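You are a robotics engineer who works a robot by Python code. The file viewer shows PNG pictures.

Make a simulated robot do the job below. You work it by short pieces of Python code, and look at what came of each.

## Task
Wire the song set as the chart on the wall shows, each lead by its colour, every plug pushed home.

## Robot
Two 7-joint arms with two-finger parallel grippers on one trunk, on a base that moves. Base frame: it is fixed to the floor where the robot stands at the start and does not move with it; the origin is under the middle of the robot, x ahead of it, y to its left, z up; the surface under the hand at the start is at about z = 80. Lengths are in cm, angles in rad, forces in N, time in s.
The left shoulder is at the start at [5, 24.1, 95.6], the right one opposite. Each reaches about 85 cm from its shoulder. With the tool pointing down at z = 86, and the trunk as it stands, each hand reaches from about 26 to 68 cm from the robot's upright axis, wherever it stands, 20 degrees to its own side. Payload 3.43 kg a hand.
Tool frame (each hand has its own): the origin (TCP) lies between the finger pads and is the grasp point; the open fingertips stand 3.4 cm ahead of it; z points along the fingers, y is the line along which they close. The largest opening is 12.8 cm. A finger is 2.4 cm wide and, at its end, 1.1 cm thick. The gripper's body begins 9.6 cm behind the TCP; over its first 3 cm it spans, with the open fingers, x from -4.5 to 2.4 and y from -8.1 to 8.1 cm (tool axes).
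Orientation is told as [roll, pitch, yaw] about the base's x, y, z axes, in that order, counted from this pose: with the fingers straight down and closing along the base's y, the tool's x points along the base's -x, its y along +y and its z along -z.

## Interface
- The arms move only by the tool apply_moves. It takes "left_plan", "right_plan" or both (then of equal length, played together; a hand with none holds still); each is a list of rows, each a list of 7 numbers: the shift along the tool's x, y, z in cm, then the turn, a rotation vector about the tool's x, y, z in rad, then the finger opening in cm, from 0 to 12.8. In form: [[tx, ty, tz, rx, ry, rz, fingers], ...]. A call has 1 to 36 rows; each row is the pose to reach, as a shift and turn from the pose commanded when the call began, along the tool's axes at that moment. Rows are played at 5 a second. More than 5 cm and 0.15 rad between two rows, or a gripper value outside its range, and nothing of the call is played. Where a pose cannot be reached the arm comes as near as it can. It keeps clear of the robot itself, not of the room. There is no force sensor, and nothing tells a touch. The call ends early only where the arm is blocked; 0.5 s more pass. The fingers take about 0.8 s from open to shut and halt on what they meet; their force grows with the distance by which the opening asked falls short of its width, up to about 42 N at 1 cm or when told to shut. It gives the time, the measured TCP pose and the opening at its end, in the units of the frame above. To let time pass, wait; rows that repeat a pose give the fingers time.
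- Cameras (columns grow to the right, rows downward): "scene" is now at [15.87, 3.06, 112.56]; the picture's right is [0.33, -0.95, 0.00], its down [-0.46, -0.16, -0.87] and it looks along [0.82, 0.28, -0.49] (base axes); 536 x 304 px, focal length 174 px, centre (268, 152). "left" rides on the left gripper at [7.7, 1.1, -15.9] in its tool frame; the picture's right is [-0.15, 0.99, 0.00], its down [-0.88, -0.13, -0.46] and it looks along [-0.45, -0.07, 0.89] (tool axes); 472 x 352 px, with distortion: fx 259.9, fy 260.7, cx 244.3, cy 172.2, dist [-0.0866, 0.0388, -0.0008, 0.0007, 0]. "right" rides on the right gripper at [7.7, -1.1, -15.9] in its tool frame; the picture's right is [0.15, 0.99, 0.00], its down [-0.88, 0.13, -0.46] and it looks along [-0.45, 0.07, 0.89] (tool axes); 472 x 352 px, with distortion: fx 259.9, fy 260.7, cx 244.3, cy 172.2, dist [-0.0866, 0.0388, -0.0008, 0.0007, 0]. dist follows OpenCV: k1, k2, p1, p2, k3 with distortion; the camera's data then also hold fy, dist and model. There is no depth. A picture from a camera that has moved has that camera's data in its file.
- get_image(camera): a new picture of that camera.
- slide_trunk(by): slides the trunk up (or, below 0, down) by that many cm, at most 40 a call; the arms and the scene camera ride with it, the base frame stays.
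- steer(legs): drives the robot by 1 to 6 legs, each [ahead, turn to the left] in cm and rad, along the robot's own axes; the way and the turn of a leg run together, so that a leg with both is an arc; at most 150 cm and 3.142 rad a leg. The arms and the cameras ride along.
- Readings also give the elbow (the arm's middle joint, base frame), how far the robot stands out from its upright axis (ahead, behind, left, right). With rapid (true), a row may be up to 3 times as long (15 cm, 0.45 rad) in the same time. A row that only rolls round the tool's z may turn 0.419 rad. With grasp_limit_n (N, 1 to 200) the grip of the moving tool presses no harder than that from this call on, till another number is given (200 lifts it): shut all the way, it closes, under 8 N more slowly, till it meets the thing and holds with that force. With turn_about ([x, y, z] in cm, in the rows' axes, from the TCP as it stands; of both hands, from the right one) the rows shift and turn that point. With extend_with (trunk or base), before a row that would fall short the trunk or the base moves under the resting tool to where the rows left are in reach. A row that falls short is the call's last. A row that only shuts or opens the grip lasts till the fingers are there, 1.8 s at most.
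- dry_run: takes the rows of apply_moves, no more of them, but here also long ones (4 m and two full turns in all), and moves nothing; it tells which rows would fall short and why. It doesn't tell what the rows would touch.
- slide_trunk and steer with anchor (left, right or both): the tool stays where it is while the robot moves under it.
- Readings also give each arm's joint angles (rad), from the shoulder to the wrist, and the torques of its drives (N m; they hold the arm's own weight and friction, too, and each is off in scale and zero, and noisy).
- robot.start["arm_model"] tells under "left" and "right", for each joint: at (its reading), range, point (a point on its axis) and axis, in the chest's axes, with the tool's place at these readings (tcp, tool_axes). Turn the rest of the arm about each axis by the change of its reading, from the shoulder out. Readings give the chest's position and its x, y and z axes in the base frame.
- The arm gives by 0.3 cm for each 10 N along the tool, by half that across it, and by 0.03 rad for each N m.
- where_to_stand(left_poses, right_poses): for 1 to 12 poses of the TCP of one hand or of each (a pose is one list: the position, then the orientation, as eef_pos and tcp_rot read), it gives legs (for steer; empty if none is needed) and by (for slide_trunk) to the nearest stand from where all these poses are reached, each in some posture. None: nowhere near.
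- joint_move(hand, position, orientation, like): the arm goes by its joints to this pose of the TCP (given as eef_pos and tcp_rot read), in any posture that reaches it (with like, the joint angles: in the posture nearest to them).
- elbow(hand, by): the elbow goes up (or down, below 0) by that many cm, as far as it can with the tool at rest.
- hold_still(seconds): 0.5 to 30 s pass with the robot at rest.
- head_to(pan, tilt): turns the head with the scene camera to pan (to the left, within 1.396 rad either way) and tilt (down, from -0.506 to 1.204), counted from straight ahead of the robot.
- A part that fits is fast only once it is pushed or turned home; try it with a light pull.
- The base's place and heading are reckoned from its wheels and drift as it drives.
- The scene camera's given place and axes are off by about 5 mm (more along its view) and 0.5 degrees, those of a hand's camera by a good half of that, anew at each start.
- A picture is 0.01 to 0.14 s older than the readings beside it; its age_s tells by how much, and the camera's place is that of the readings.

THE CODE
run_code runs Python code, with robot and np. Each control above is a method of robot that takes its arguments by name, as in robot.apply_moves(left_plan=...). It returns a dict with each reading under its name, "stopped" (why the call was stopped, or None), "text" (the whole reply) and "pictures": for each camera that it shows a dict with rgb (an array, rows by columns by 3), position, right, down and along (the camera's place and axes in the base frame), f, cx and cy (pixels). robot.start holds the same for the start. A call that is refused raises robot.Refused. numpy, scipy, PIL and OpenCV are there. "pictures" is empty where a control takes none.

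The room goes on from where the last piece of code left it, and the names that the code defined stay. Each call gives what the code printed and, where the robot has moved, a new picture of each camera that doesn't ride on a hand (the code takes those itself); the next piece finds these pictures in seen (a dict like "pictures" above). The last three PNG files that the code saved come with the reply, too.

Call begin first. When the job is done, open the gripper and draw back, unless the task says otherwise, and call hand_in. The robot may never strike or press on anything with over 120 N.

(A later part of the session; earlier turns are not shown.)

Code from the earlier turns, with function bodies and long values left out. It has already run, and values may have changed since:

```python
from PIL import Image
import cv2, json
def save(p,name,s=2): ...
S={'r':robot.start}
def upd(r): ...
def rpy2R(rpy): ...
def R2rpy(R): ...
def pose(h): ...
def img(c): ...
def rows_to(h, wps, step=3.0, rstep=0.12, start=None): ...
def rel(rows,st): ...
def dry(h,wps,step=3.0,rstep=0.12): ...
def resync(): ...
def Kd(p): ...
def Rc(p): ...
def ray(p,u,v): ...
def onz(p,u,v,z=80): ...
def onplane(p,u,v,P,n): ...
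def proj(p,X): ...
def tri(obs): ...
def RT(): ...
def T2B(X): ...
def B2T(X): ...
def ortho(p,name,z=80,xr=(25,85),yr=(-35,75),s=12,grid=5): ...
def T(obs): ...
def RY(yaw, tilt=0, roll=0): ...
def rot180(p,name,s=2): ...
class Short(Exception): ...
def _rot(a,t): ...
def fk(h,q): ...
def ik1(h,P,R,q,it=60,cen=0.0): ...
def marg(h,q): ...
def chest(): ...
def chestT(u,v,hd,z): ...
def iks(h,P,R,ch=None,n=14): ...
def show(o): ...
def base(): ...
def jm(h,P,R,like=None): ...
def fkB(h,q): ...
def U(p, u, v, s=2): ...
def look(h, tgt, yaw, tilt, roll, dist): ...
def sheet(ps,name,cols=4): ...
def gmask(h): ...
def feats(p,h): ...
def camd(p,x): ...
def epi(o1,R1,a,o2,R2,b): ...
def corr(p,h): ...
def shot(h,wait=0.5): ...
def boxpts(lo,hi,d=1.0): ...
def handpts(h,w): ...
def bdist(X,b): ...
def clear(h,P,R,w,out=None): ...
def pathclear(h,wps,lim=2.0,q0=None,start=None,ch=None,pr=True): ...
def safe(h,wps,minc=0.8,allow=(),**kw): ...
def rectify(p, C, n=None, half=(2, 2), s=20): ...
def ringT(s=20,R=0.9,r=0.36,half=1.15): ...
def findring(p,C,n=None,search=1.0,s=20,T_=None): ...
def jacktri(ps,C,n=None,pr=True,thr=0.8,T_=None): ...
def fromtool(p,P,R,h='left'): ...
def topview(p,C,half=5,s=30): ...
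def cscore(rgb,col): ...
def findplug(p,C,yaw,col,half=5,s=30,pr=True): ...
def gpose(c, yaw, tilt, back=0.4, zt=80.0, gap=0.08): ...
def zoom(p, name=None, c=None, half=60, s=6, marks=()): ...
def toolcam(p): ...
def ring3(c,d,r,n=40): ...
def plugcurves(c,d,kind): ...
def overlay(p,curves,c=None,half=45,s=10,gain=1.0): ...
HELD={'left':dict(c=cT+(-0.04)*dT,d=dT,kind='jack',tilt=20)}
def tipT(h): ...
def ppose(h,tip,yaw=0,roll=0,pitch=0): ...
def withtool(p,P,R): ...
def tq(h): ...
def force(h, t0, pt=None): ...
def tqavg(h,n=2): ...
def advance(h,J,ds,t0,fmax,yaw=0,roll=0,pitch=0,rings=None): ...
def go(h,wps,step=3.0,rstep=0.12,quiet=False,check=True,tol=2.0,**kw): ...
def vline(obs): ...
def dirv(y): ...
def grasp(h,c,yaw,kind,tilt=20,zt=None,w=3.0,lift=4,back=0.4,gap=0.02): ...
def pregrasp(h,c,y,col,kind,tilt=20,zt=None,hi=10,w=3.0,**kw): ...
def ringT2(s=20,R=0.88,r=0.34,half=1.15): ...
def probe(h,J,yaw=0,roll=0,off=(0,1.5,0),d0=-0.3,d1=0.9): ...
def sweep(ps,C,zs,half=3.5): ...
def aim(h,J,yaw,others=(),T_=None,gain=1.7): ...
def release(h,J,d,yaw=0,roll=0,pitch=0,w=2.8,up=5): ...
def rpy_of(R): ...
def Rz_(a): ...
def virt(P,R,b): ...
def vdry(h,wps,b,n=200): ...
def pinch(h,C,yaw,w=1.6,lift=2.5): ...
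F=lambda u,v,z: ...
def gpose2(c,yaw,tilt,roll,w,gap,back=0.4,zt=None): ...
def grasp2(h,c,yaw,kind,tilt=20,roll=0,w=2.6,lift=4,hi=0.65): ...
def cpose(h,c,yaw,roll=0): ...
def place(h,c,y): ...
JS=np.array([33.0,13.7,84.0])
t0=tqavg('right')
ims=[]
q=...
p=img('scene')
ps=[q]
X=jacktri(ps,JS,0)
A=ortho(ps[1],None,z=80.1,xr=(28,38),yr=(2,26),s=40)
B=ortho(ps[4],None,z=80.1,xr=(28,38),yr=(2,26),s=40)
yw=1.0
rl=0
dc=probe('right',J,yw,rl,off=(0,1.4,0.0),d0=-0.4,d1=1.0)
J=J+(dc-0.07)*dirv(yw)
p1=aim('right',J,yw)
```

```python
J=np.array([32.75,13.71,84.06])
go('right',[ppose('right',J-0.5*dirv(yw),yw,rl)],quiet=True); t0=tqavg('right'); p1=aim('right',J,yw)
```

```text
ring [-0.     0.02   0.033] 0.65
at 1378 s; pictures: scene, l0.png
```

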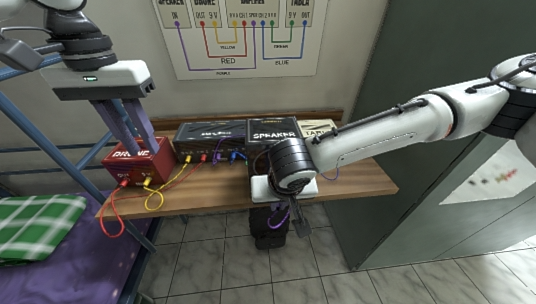

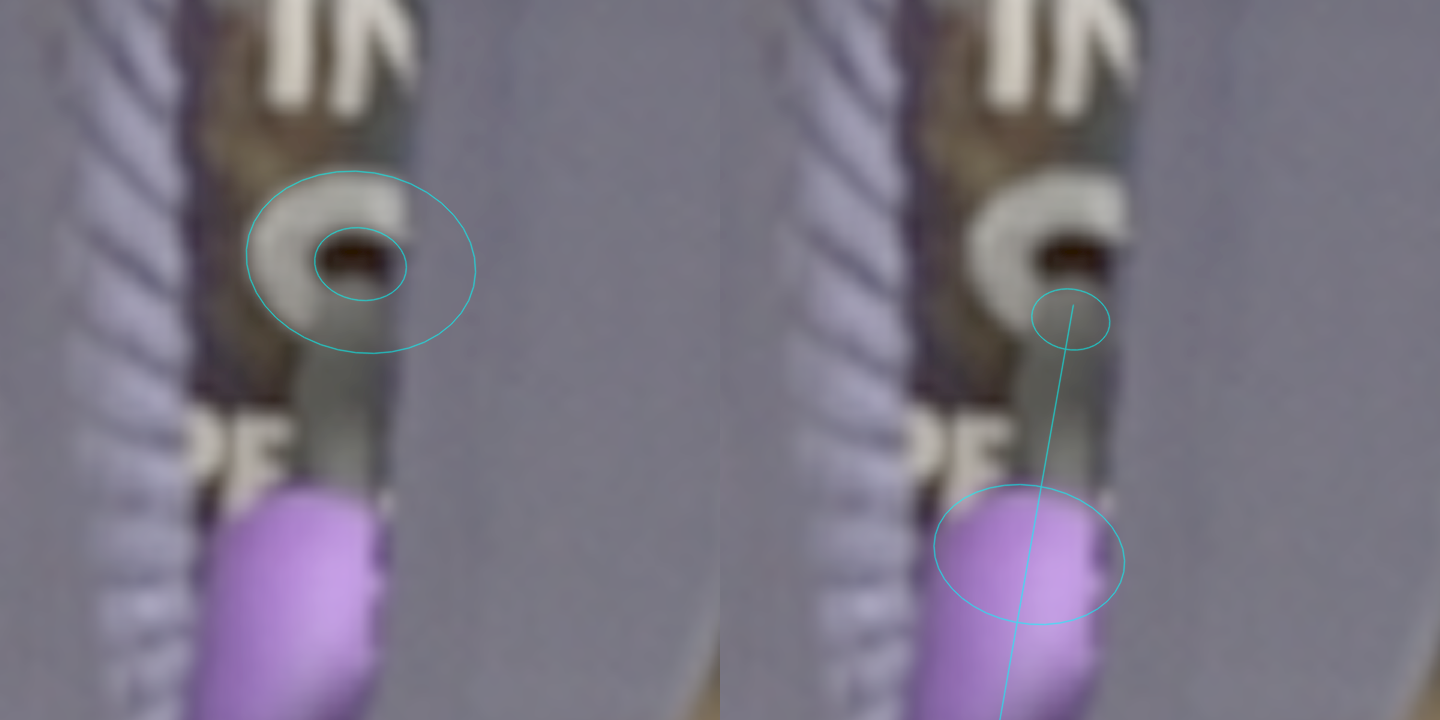

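```python
J=J+[0,0.01,-0.04]
p,d=advance('right',J,[-0.2,0,0.25,0.5,0.8,1.2,1.6,2.0],t0,7.5,yaw=yw,roll=rl)
```

```text
-0.20 F [-0.1  0.1 -0.3] dev [-0.07 -0.09  0.03] w 1.28 
0.00 F [ 0.2  0.1 -0.6] dev [-0.12  0.08  0.01] w 1.28 
0.25 F [ 0.   0.1 -0.3] dev [-0.1  -0.1   0.08] w 1.28 
0.50 F [ 0.7  1.2 -1. ] dev [ 0.06  0.02 -0.2 ] w 1.28 
0.80 F [-0.9  1.2 -2. ] dev [-0.01  0.03 -0.07] w 1.28 
1.20 F [-2.7  1.  -0.8] dev [-0.04  0.08 -0.04] w 1.28 
1.60 F [-2.6  0.9 -1.1] dev [ 0.   -0.02 -0.02] w 1.28 
2.00 F [-4.7  1.1 -1.6] dev [-0.29 -0.06 -0.01] w 1.28
at 1386 s; pictures: scene, l0.png
```

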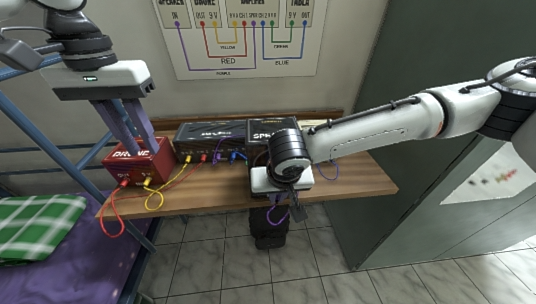

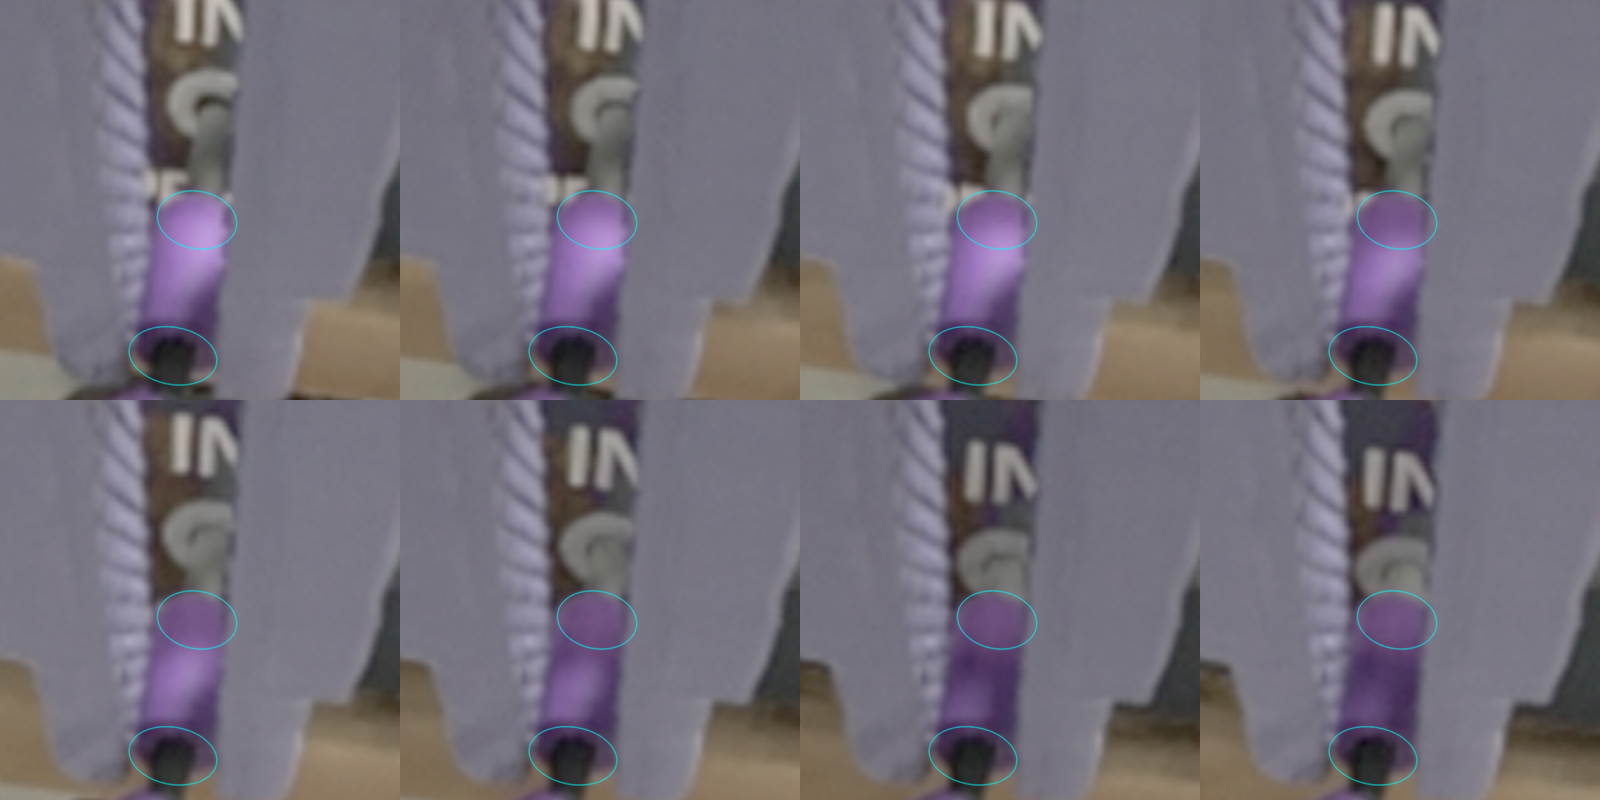

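```python
J=J+[0,0.02,-0.08]
p,d=advance('right',J,[2.2,2.4,2.6,2.8,3.0,3.15,3.3,3.42,3.54,3.66,3.78,3.9,4.02],t0,13.3,yaw=yw,roll=rl)
```

```text
2.20 F [-7.2  0.7 -0.3] dev [-0.35 -0.06  0.04] w 1.28 
2.40 F [-10.1   0.5   0.9] dev [-0.47 -0.14  0.06] w 1.28 
2.60 F [-12.6  -1.2   2.6] dev [-0.47 -0.08  0.12] w 1.28 
2.80 F [-10.1  -1.    1.2] dev [-0.32 -0.1   0.15] w 1.28 
3.00 F [-9.7 -1.1  0.5] dev [-0.53 -0.02  0.18] w 1.28 
3.15 F [-9.6 -1.5  2.7] dev [-0.29  0.18 -0.04] w 1.28 
3.30 F [-9.3 -1.5  2.2] dev [-0.37 -0.02  0.11] w 1.28 
3.42 F [-9.1 -1.7  2.1] dev [-0.4  -0.12  0.09] w 1.28 
3.54 F [-10.4  -1.8   2.1] dev [-0.51 -0.12  0.1 ] w 1.28 
3.66 F [-14.5  -1.9   3.4] dev [-0.62 -0.12  0.11] w 1.28
at 1396 s; pictures: scene, l0.png
```

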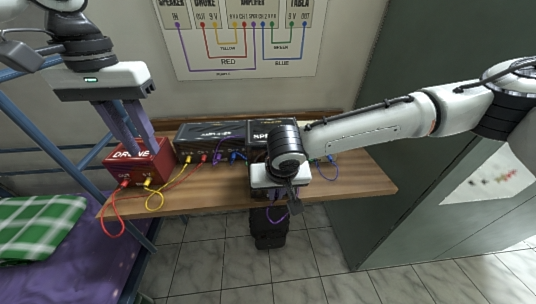

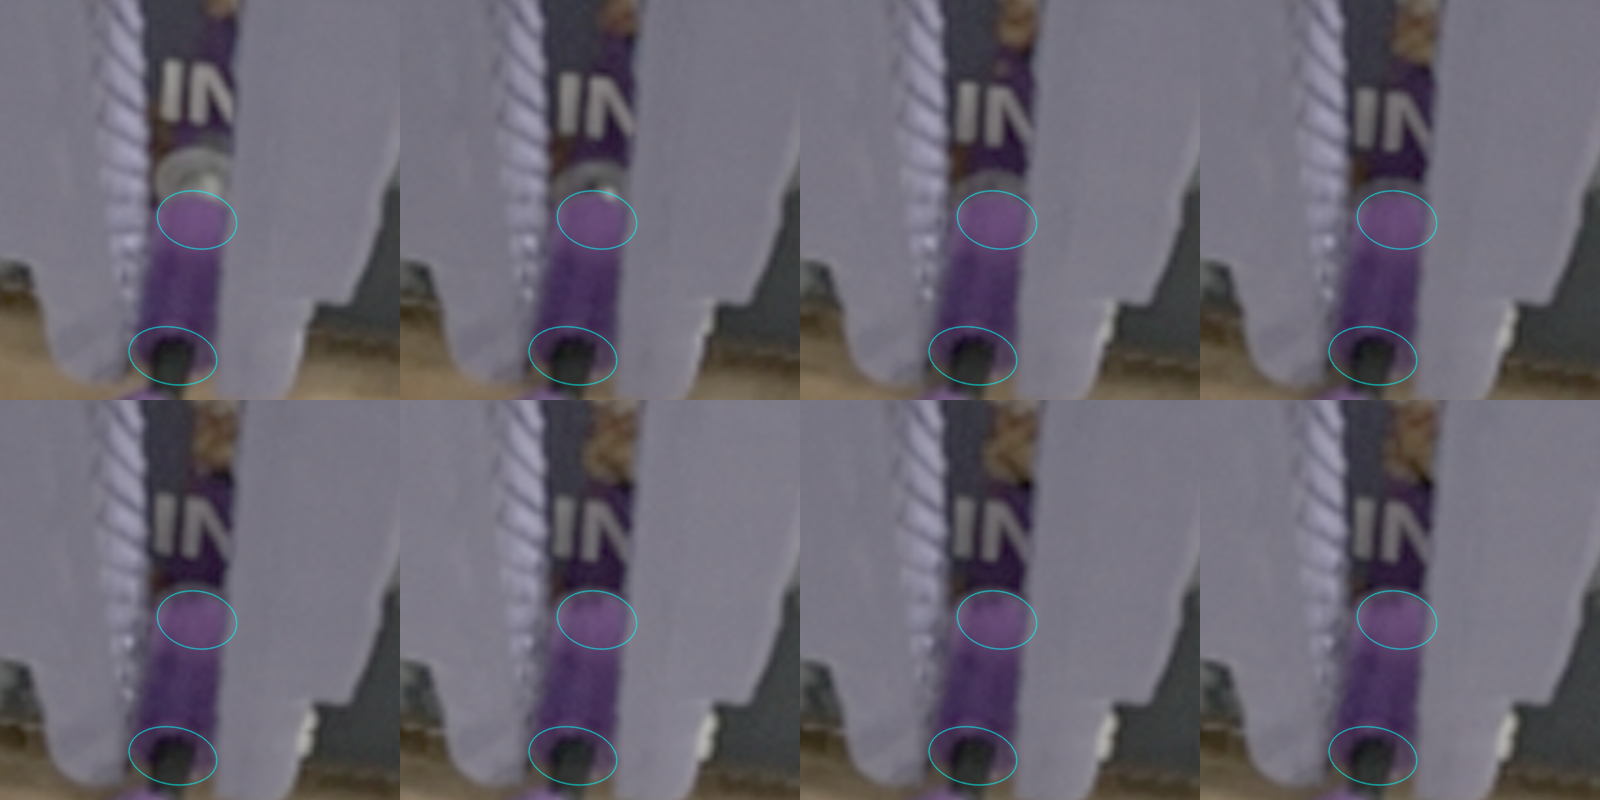

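```python
q=release('right',J,d,yw,rl,w=2.8,up=5); rot180(q,'l1.png'); JSP=J.copy(); HELD.pop('right',None)
safe('right',[(T2B([26,10,93]),RY(10,20),6.0),(T2B([26.5,4,91]),RY(40,20),9.0)],step=1.5); q=shot('right'); rot180(q,'l2.png'); qs=q
```

```text
3.54 [-12.1  -0.6   2.5]; 3.42 [-8.4 -0.3  1.6]; 3.30 [-6.1  0.  -0.3]; 3.18 [-4.4  0.2 -0.8]; 3.06 [-0.3  0.3 -1.5]; right at T [28.03 13.75 91.62] w 2.86 err [-0.07  0.09  0.03] 0.002 q [ 1.87  0.41 -1.86  1.99  1.4  -1.31  1.6 ] elb [ 16. -15. 121.] t 1403.7
right at T [26.49  4.03 91.  ] w 8.93 err [-0.01  0.03  0.  ] 0.007 q [ 1.87  0.92 -1.9   2.17  1.49 -1.1   0.57] elb [  8. -28. 118.] t 1406.3
at 1407 s; pictures: scene, l1.png, l2.png
```

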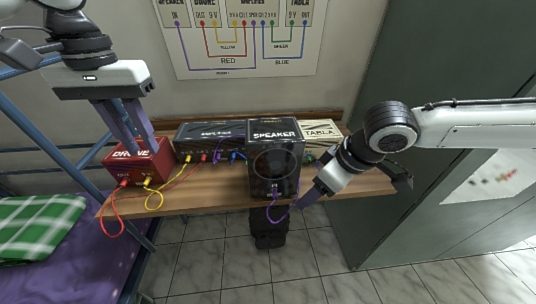

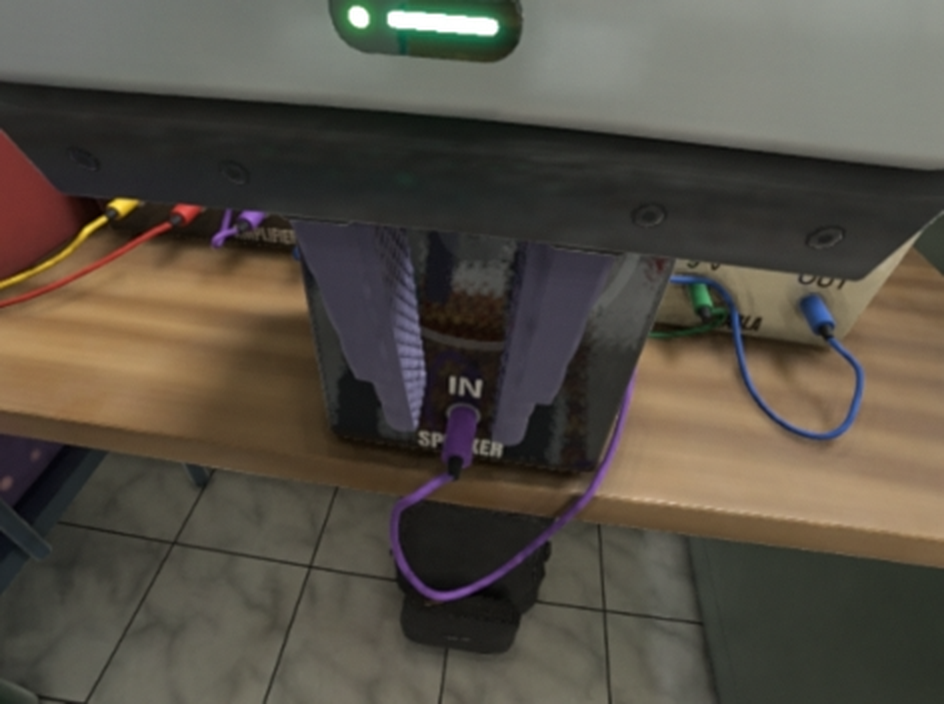

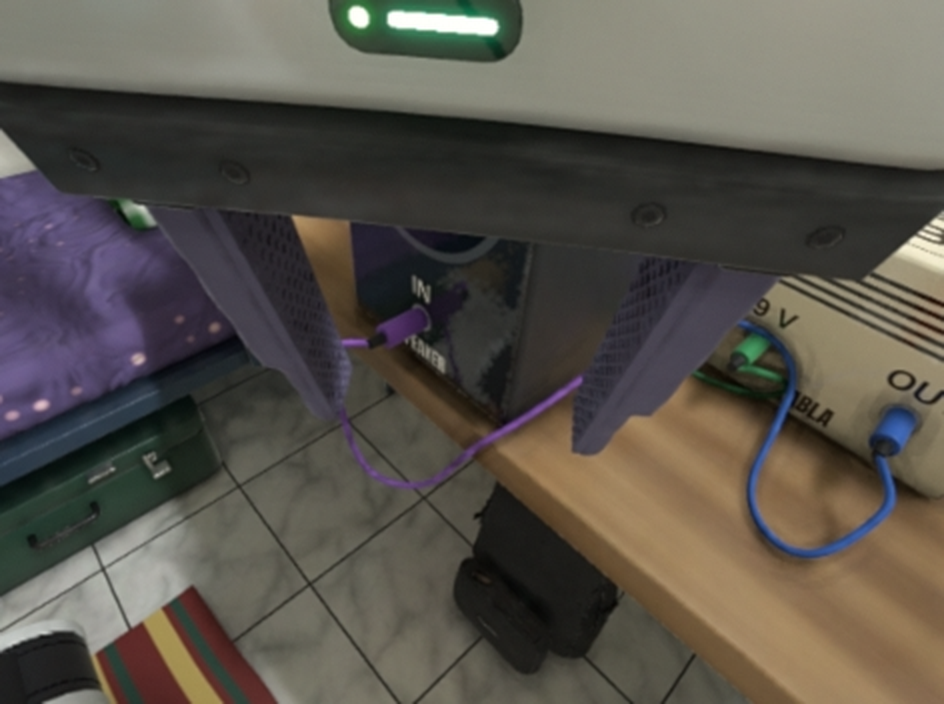

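```python
safe('right',[(T2B([27,0,94]),RY(65,22),9.0),(T2B([31,-1,94]),RY(90,25),9.0)],step=2.0); q=shot('right')
def crop(q,C,half=26,s=10,gain=1.5):
    return overlay(q,[],c=proj(q,T2B(C))[0],half=half,s=s,gain=gain)
Image.fromarray(crop(q,JSP+[-1,0,0],half=32,s=12)).save('l0.png'); rot180(q,'l1.png'); print(B2T(q['position']))
```

```text
right at T [31.02 -1.   94.  ] w 8.93 err [ 0.02 -0.    0.  ] 0.002 q [ 1.79  0.98 -1.78  1.72  2.03 -1.24 -0.91] elb [  8. -29. 116.] t 1409.0
[ 32.08101407 -14.51993812 105.23847614]
at 1409 s; pictures: scene, l0.png, l1.png
```

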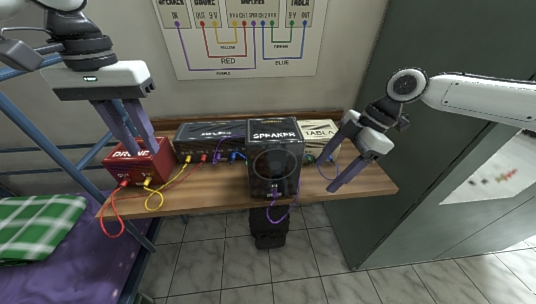

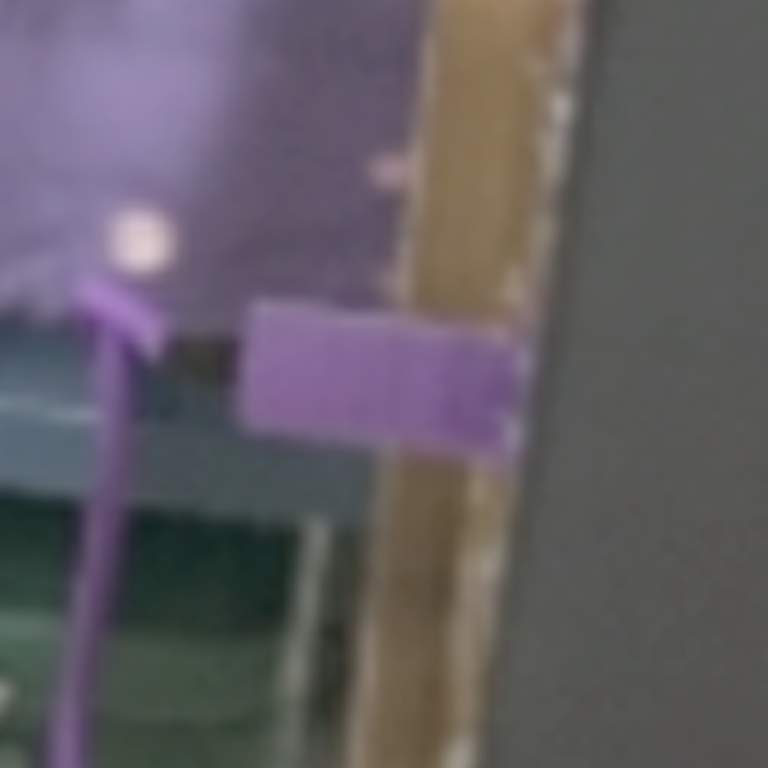

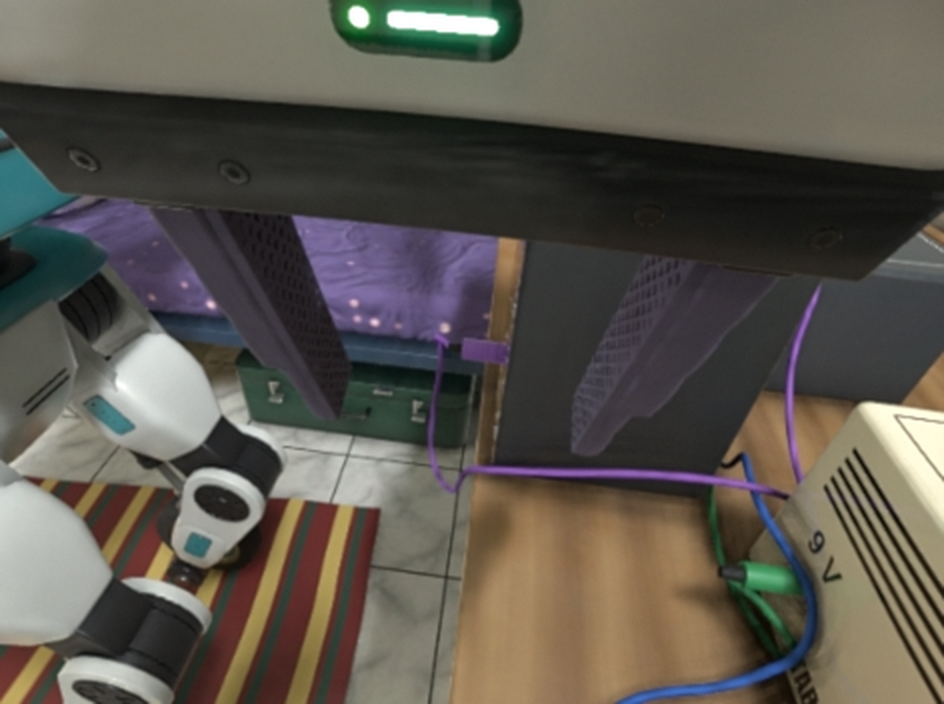

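```python
safe('right',[(T2B([31,-4,101]),RY(50,15),9.0),(T2B([38,-6,104]),RY(0,0),11.0)],step=2.5,quiet=True)
r=upd(robot.steer(legs=[[12.5,0]])); print(r['stopped'],base(),np.round(B2T(r['right_elbow']))); upd(robot.hold_still(seconds=0.5)); resync()
safe('right',[(T2B([51,-6,99]),RY(0,-6),11.0)],step=2.5); qt=shot('right'); print(B2T(qt['position']))
safe('left',[(T2B([53.5,33,102]),RY(0,-8),11.0)],step=2.5); qa=shot('left'); print(B2T(qa['position']))
safe('left',[(T2B([50,44,102]),RY(0,-6),11.0),(T2B([45,50,100]),RY(0,-6),11.0)],step=2.5); qd=shot('left'); print(B2T(qd['position']))
ortho(qt,'l0.png',z=84,xr=(40,50),yr=(-16,6),s=60); ortho(qa,'l1.png',z=84,xr=(44,54),yr=(17,48),s=52); ortho(qd,'l2.png',z=84,xr=(34,44),yr=(48,68),s=60)
```

```text
None [-3.3 19.3  0.3] [ 25. -21. 125.]
right at T [50.93 -6.11 99.19] w 10.96 err [-0.07 -0.11  0.19] 0.005 q [ 1.96  0.58 -1.94  1.19  1.98 -1.64  0.55] elb [ 27. -20. 123.] t 1415.1
[ 45.09020243  -7.17227037 115.57101658]
left at T [ 53.46  33.05 102.01] w 10.97 err [-0.04  0.05  0.01] 0.002 q [ 1.88  0.21 -1.78  0.81  1.97 -1.79  0.6 ] elb [ 31.  48. 122.] t 1417.4
[ 47.77808775  34.49103998 118.92576566]
left at T [ 45.01  50.17 100.02] w 10.97 err [0.01 0.17 0.02] 0.005 q [ 2.    0.85 -1.87  1.48  1.91 -1.71  0.6 ] elb [ 21.  66. 121.] t 1420.1
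[ 38.7178818   51.51524499 116.50675649]
at 1421 s; pictures: scene, l0.png, l1.png, l2.png
```

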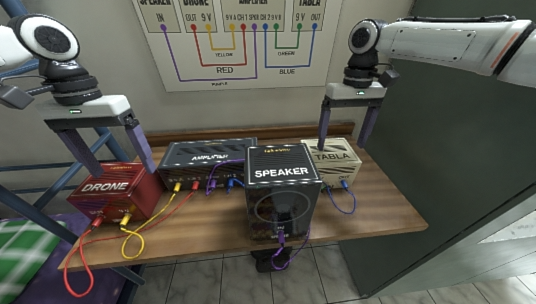

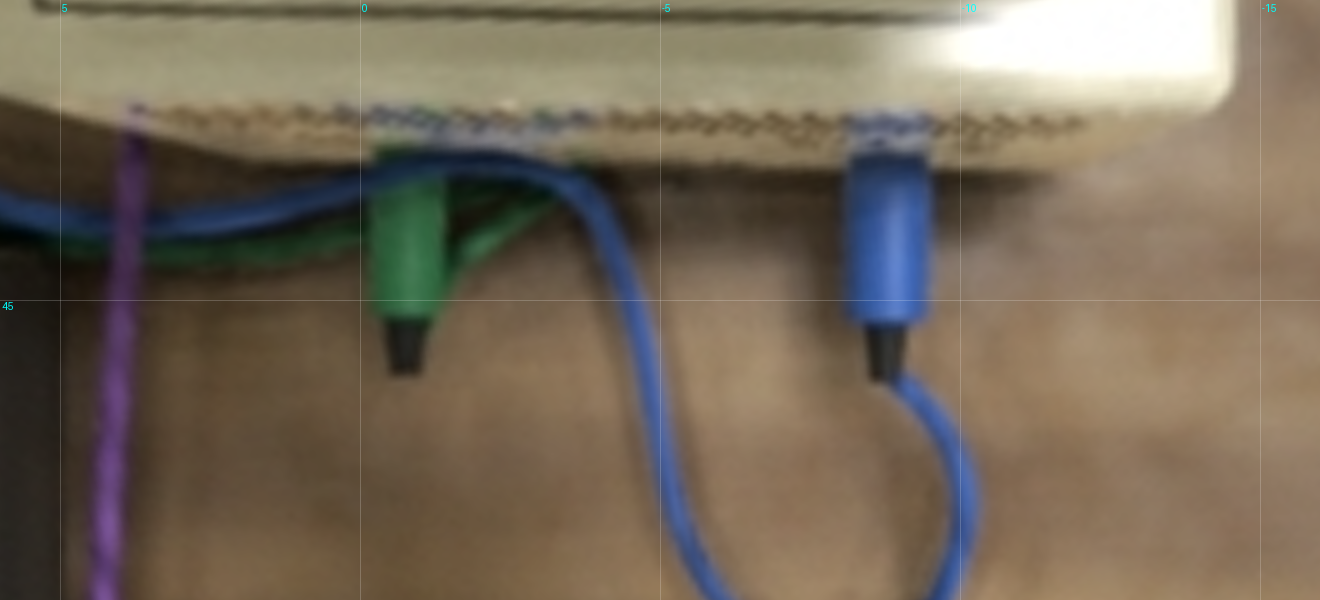

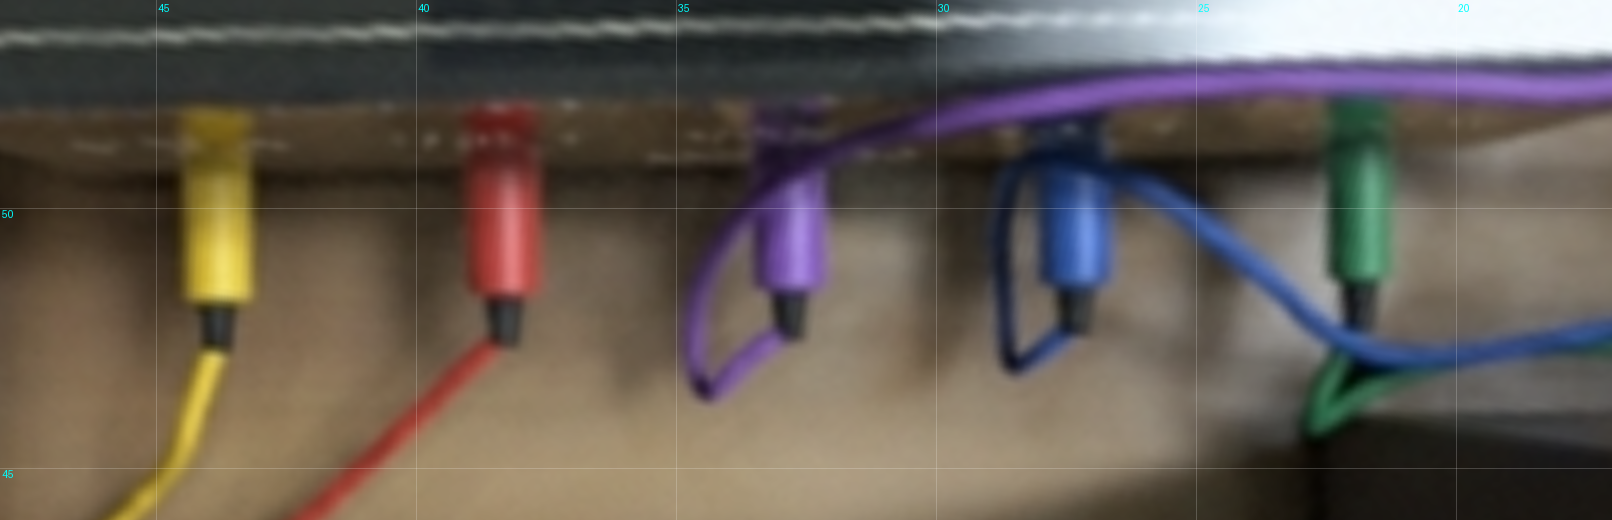

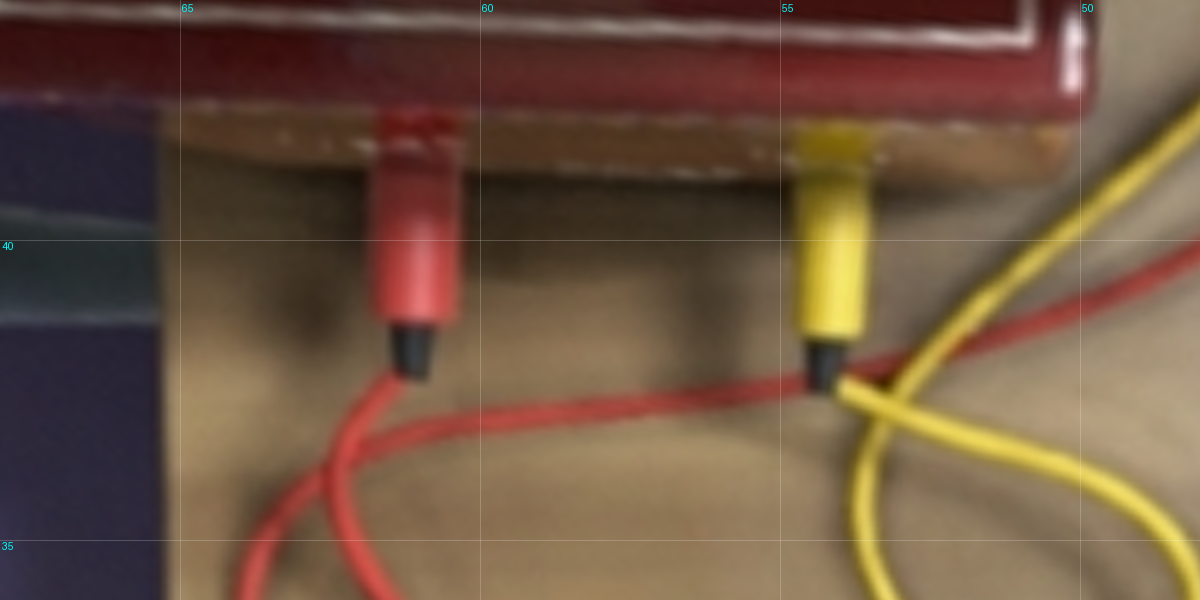

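```python
safe('left',[(T2B([45,46,110]),RY(0,0),11.0)],quiet=True); safe('right',[(T2B([47,-5,110]),RY(0,0),11.0)],quiet=True)
r=upd(robot.steer(legs=[[-20,0]])); print(r['stopped'],base()); upd(robot.head_to(pan=0.0,tilt=0.45)); upd(robot.hold_still(seconds=3.0)); resync()
p=img('scene'); Image.fromarray(p['rgb'][30:290,110:450]).resize((1530,1170),Image.LANCZOS).save('s0.png')
print(B2T(pose('left')[0]),B2T(pose('right')[0]),S['r']['left_gripper_width'],S['r']['right_gripper_width'])
```

```text
None [-23.2  19.1   0.3]
[ 24.9228934   45.89483832 110.04      ] [ 26.93898412  -5.01503084 110.15      ] 10.97 10.96
at 1429 s; pictures: scene, s0.png
```

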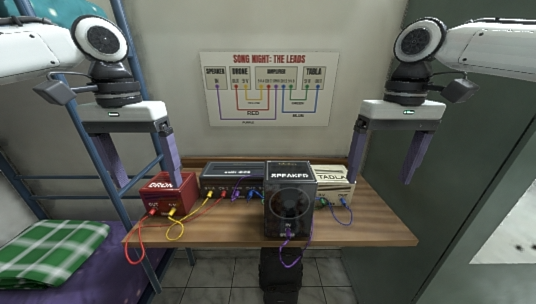

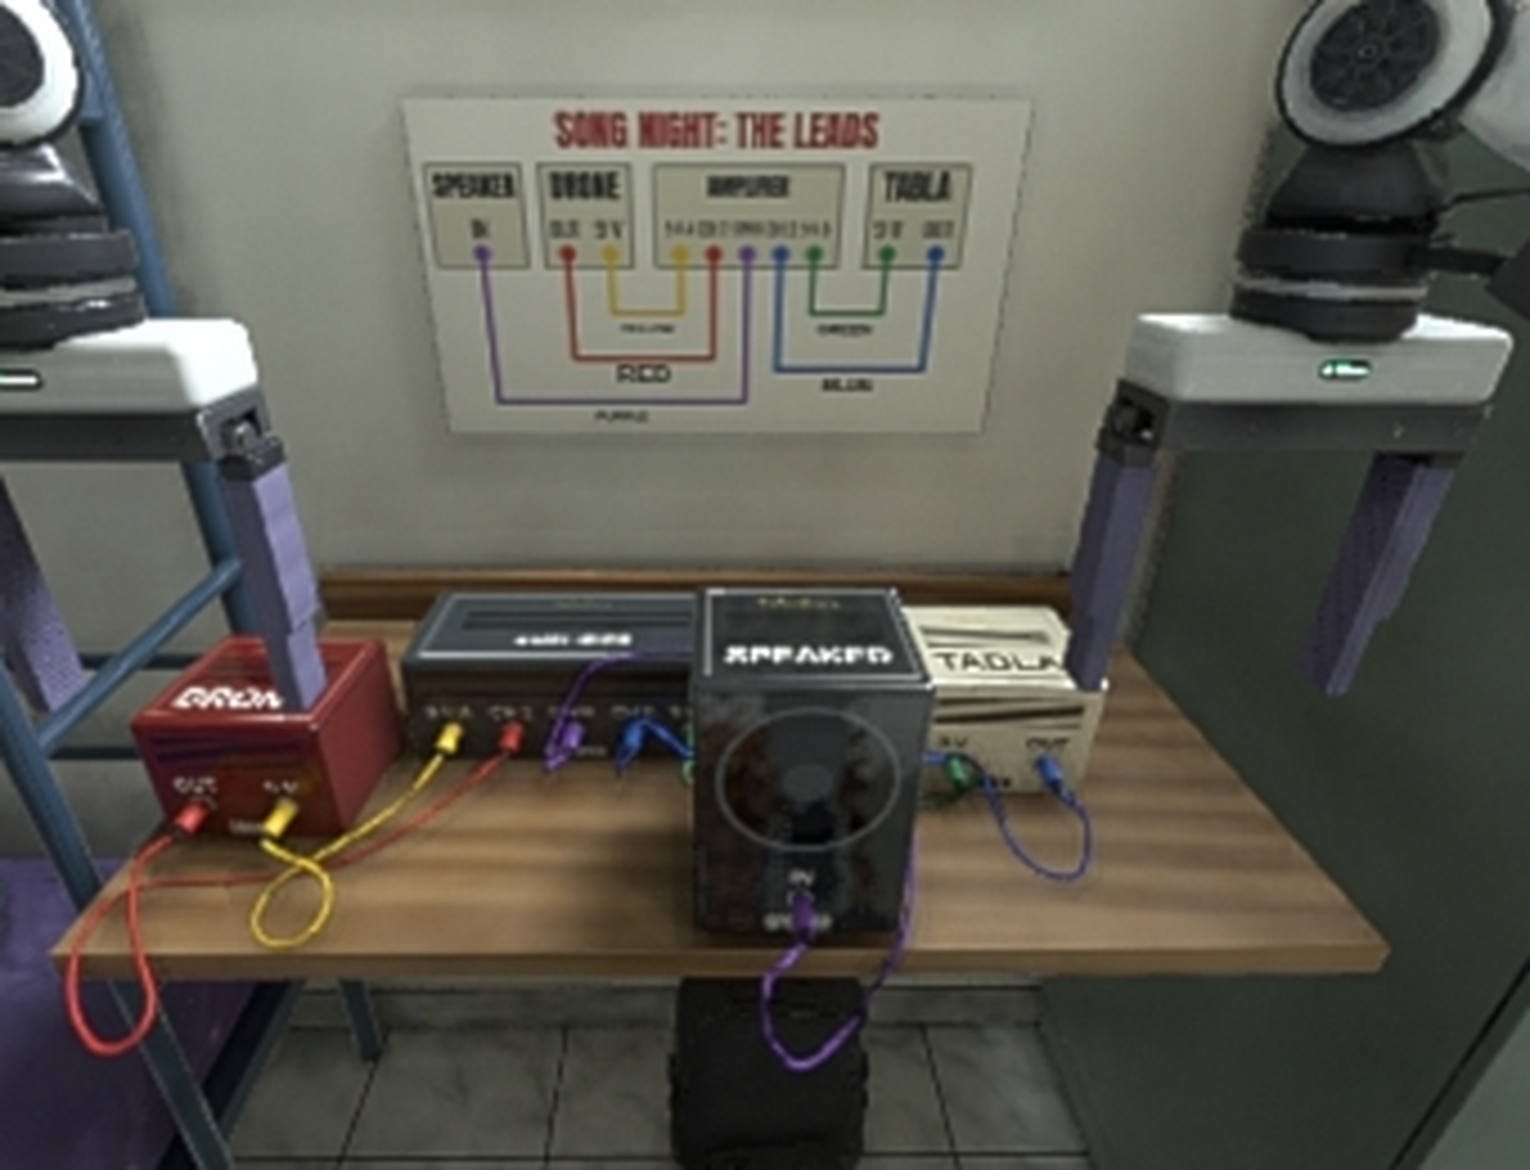

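Request:
hand_in()

```text
Handed in.
```

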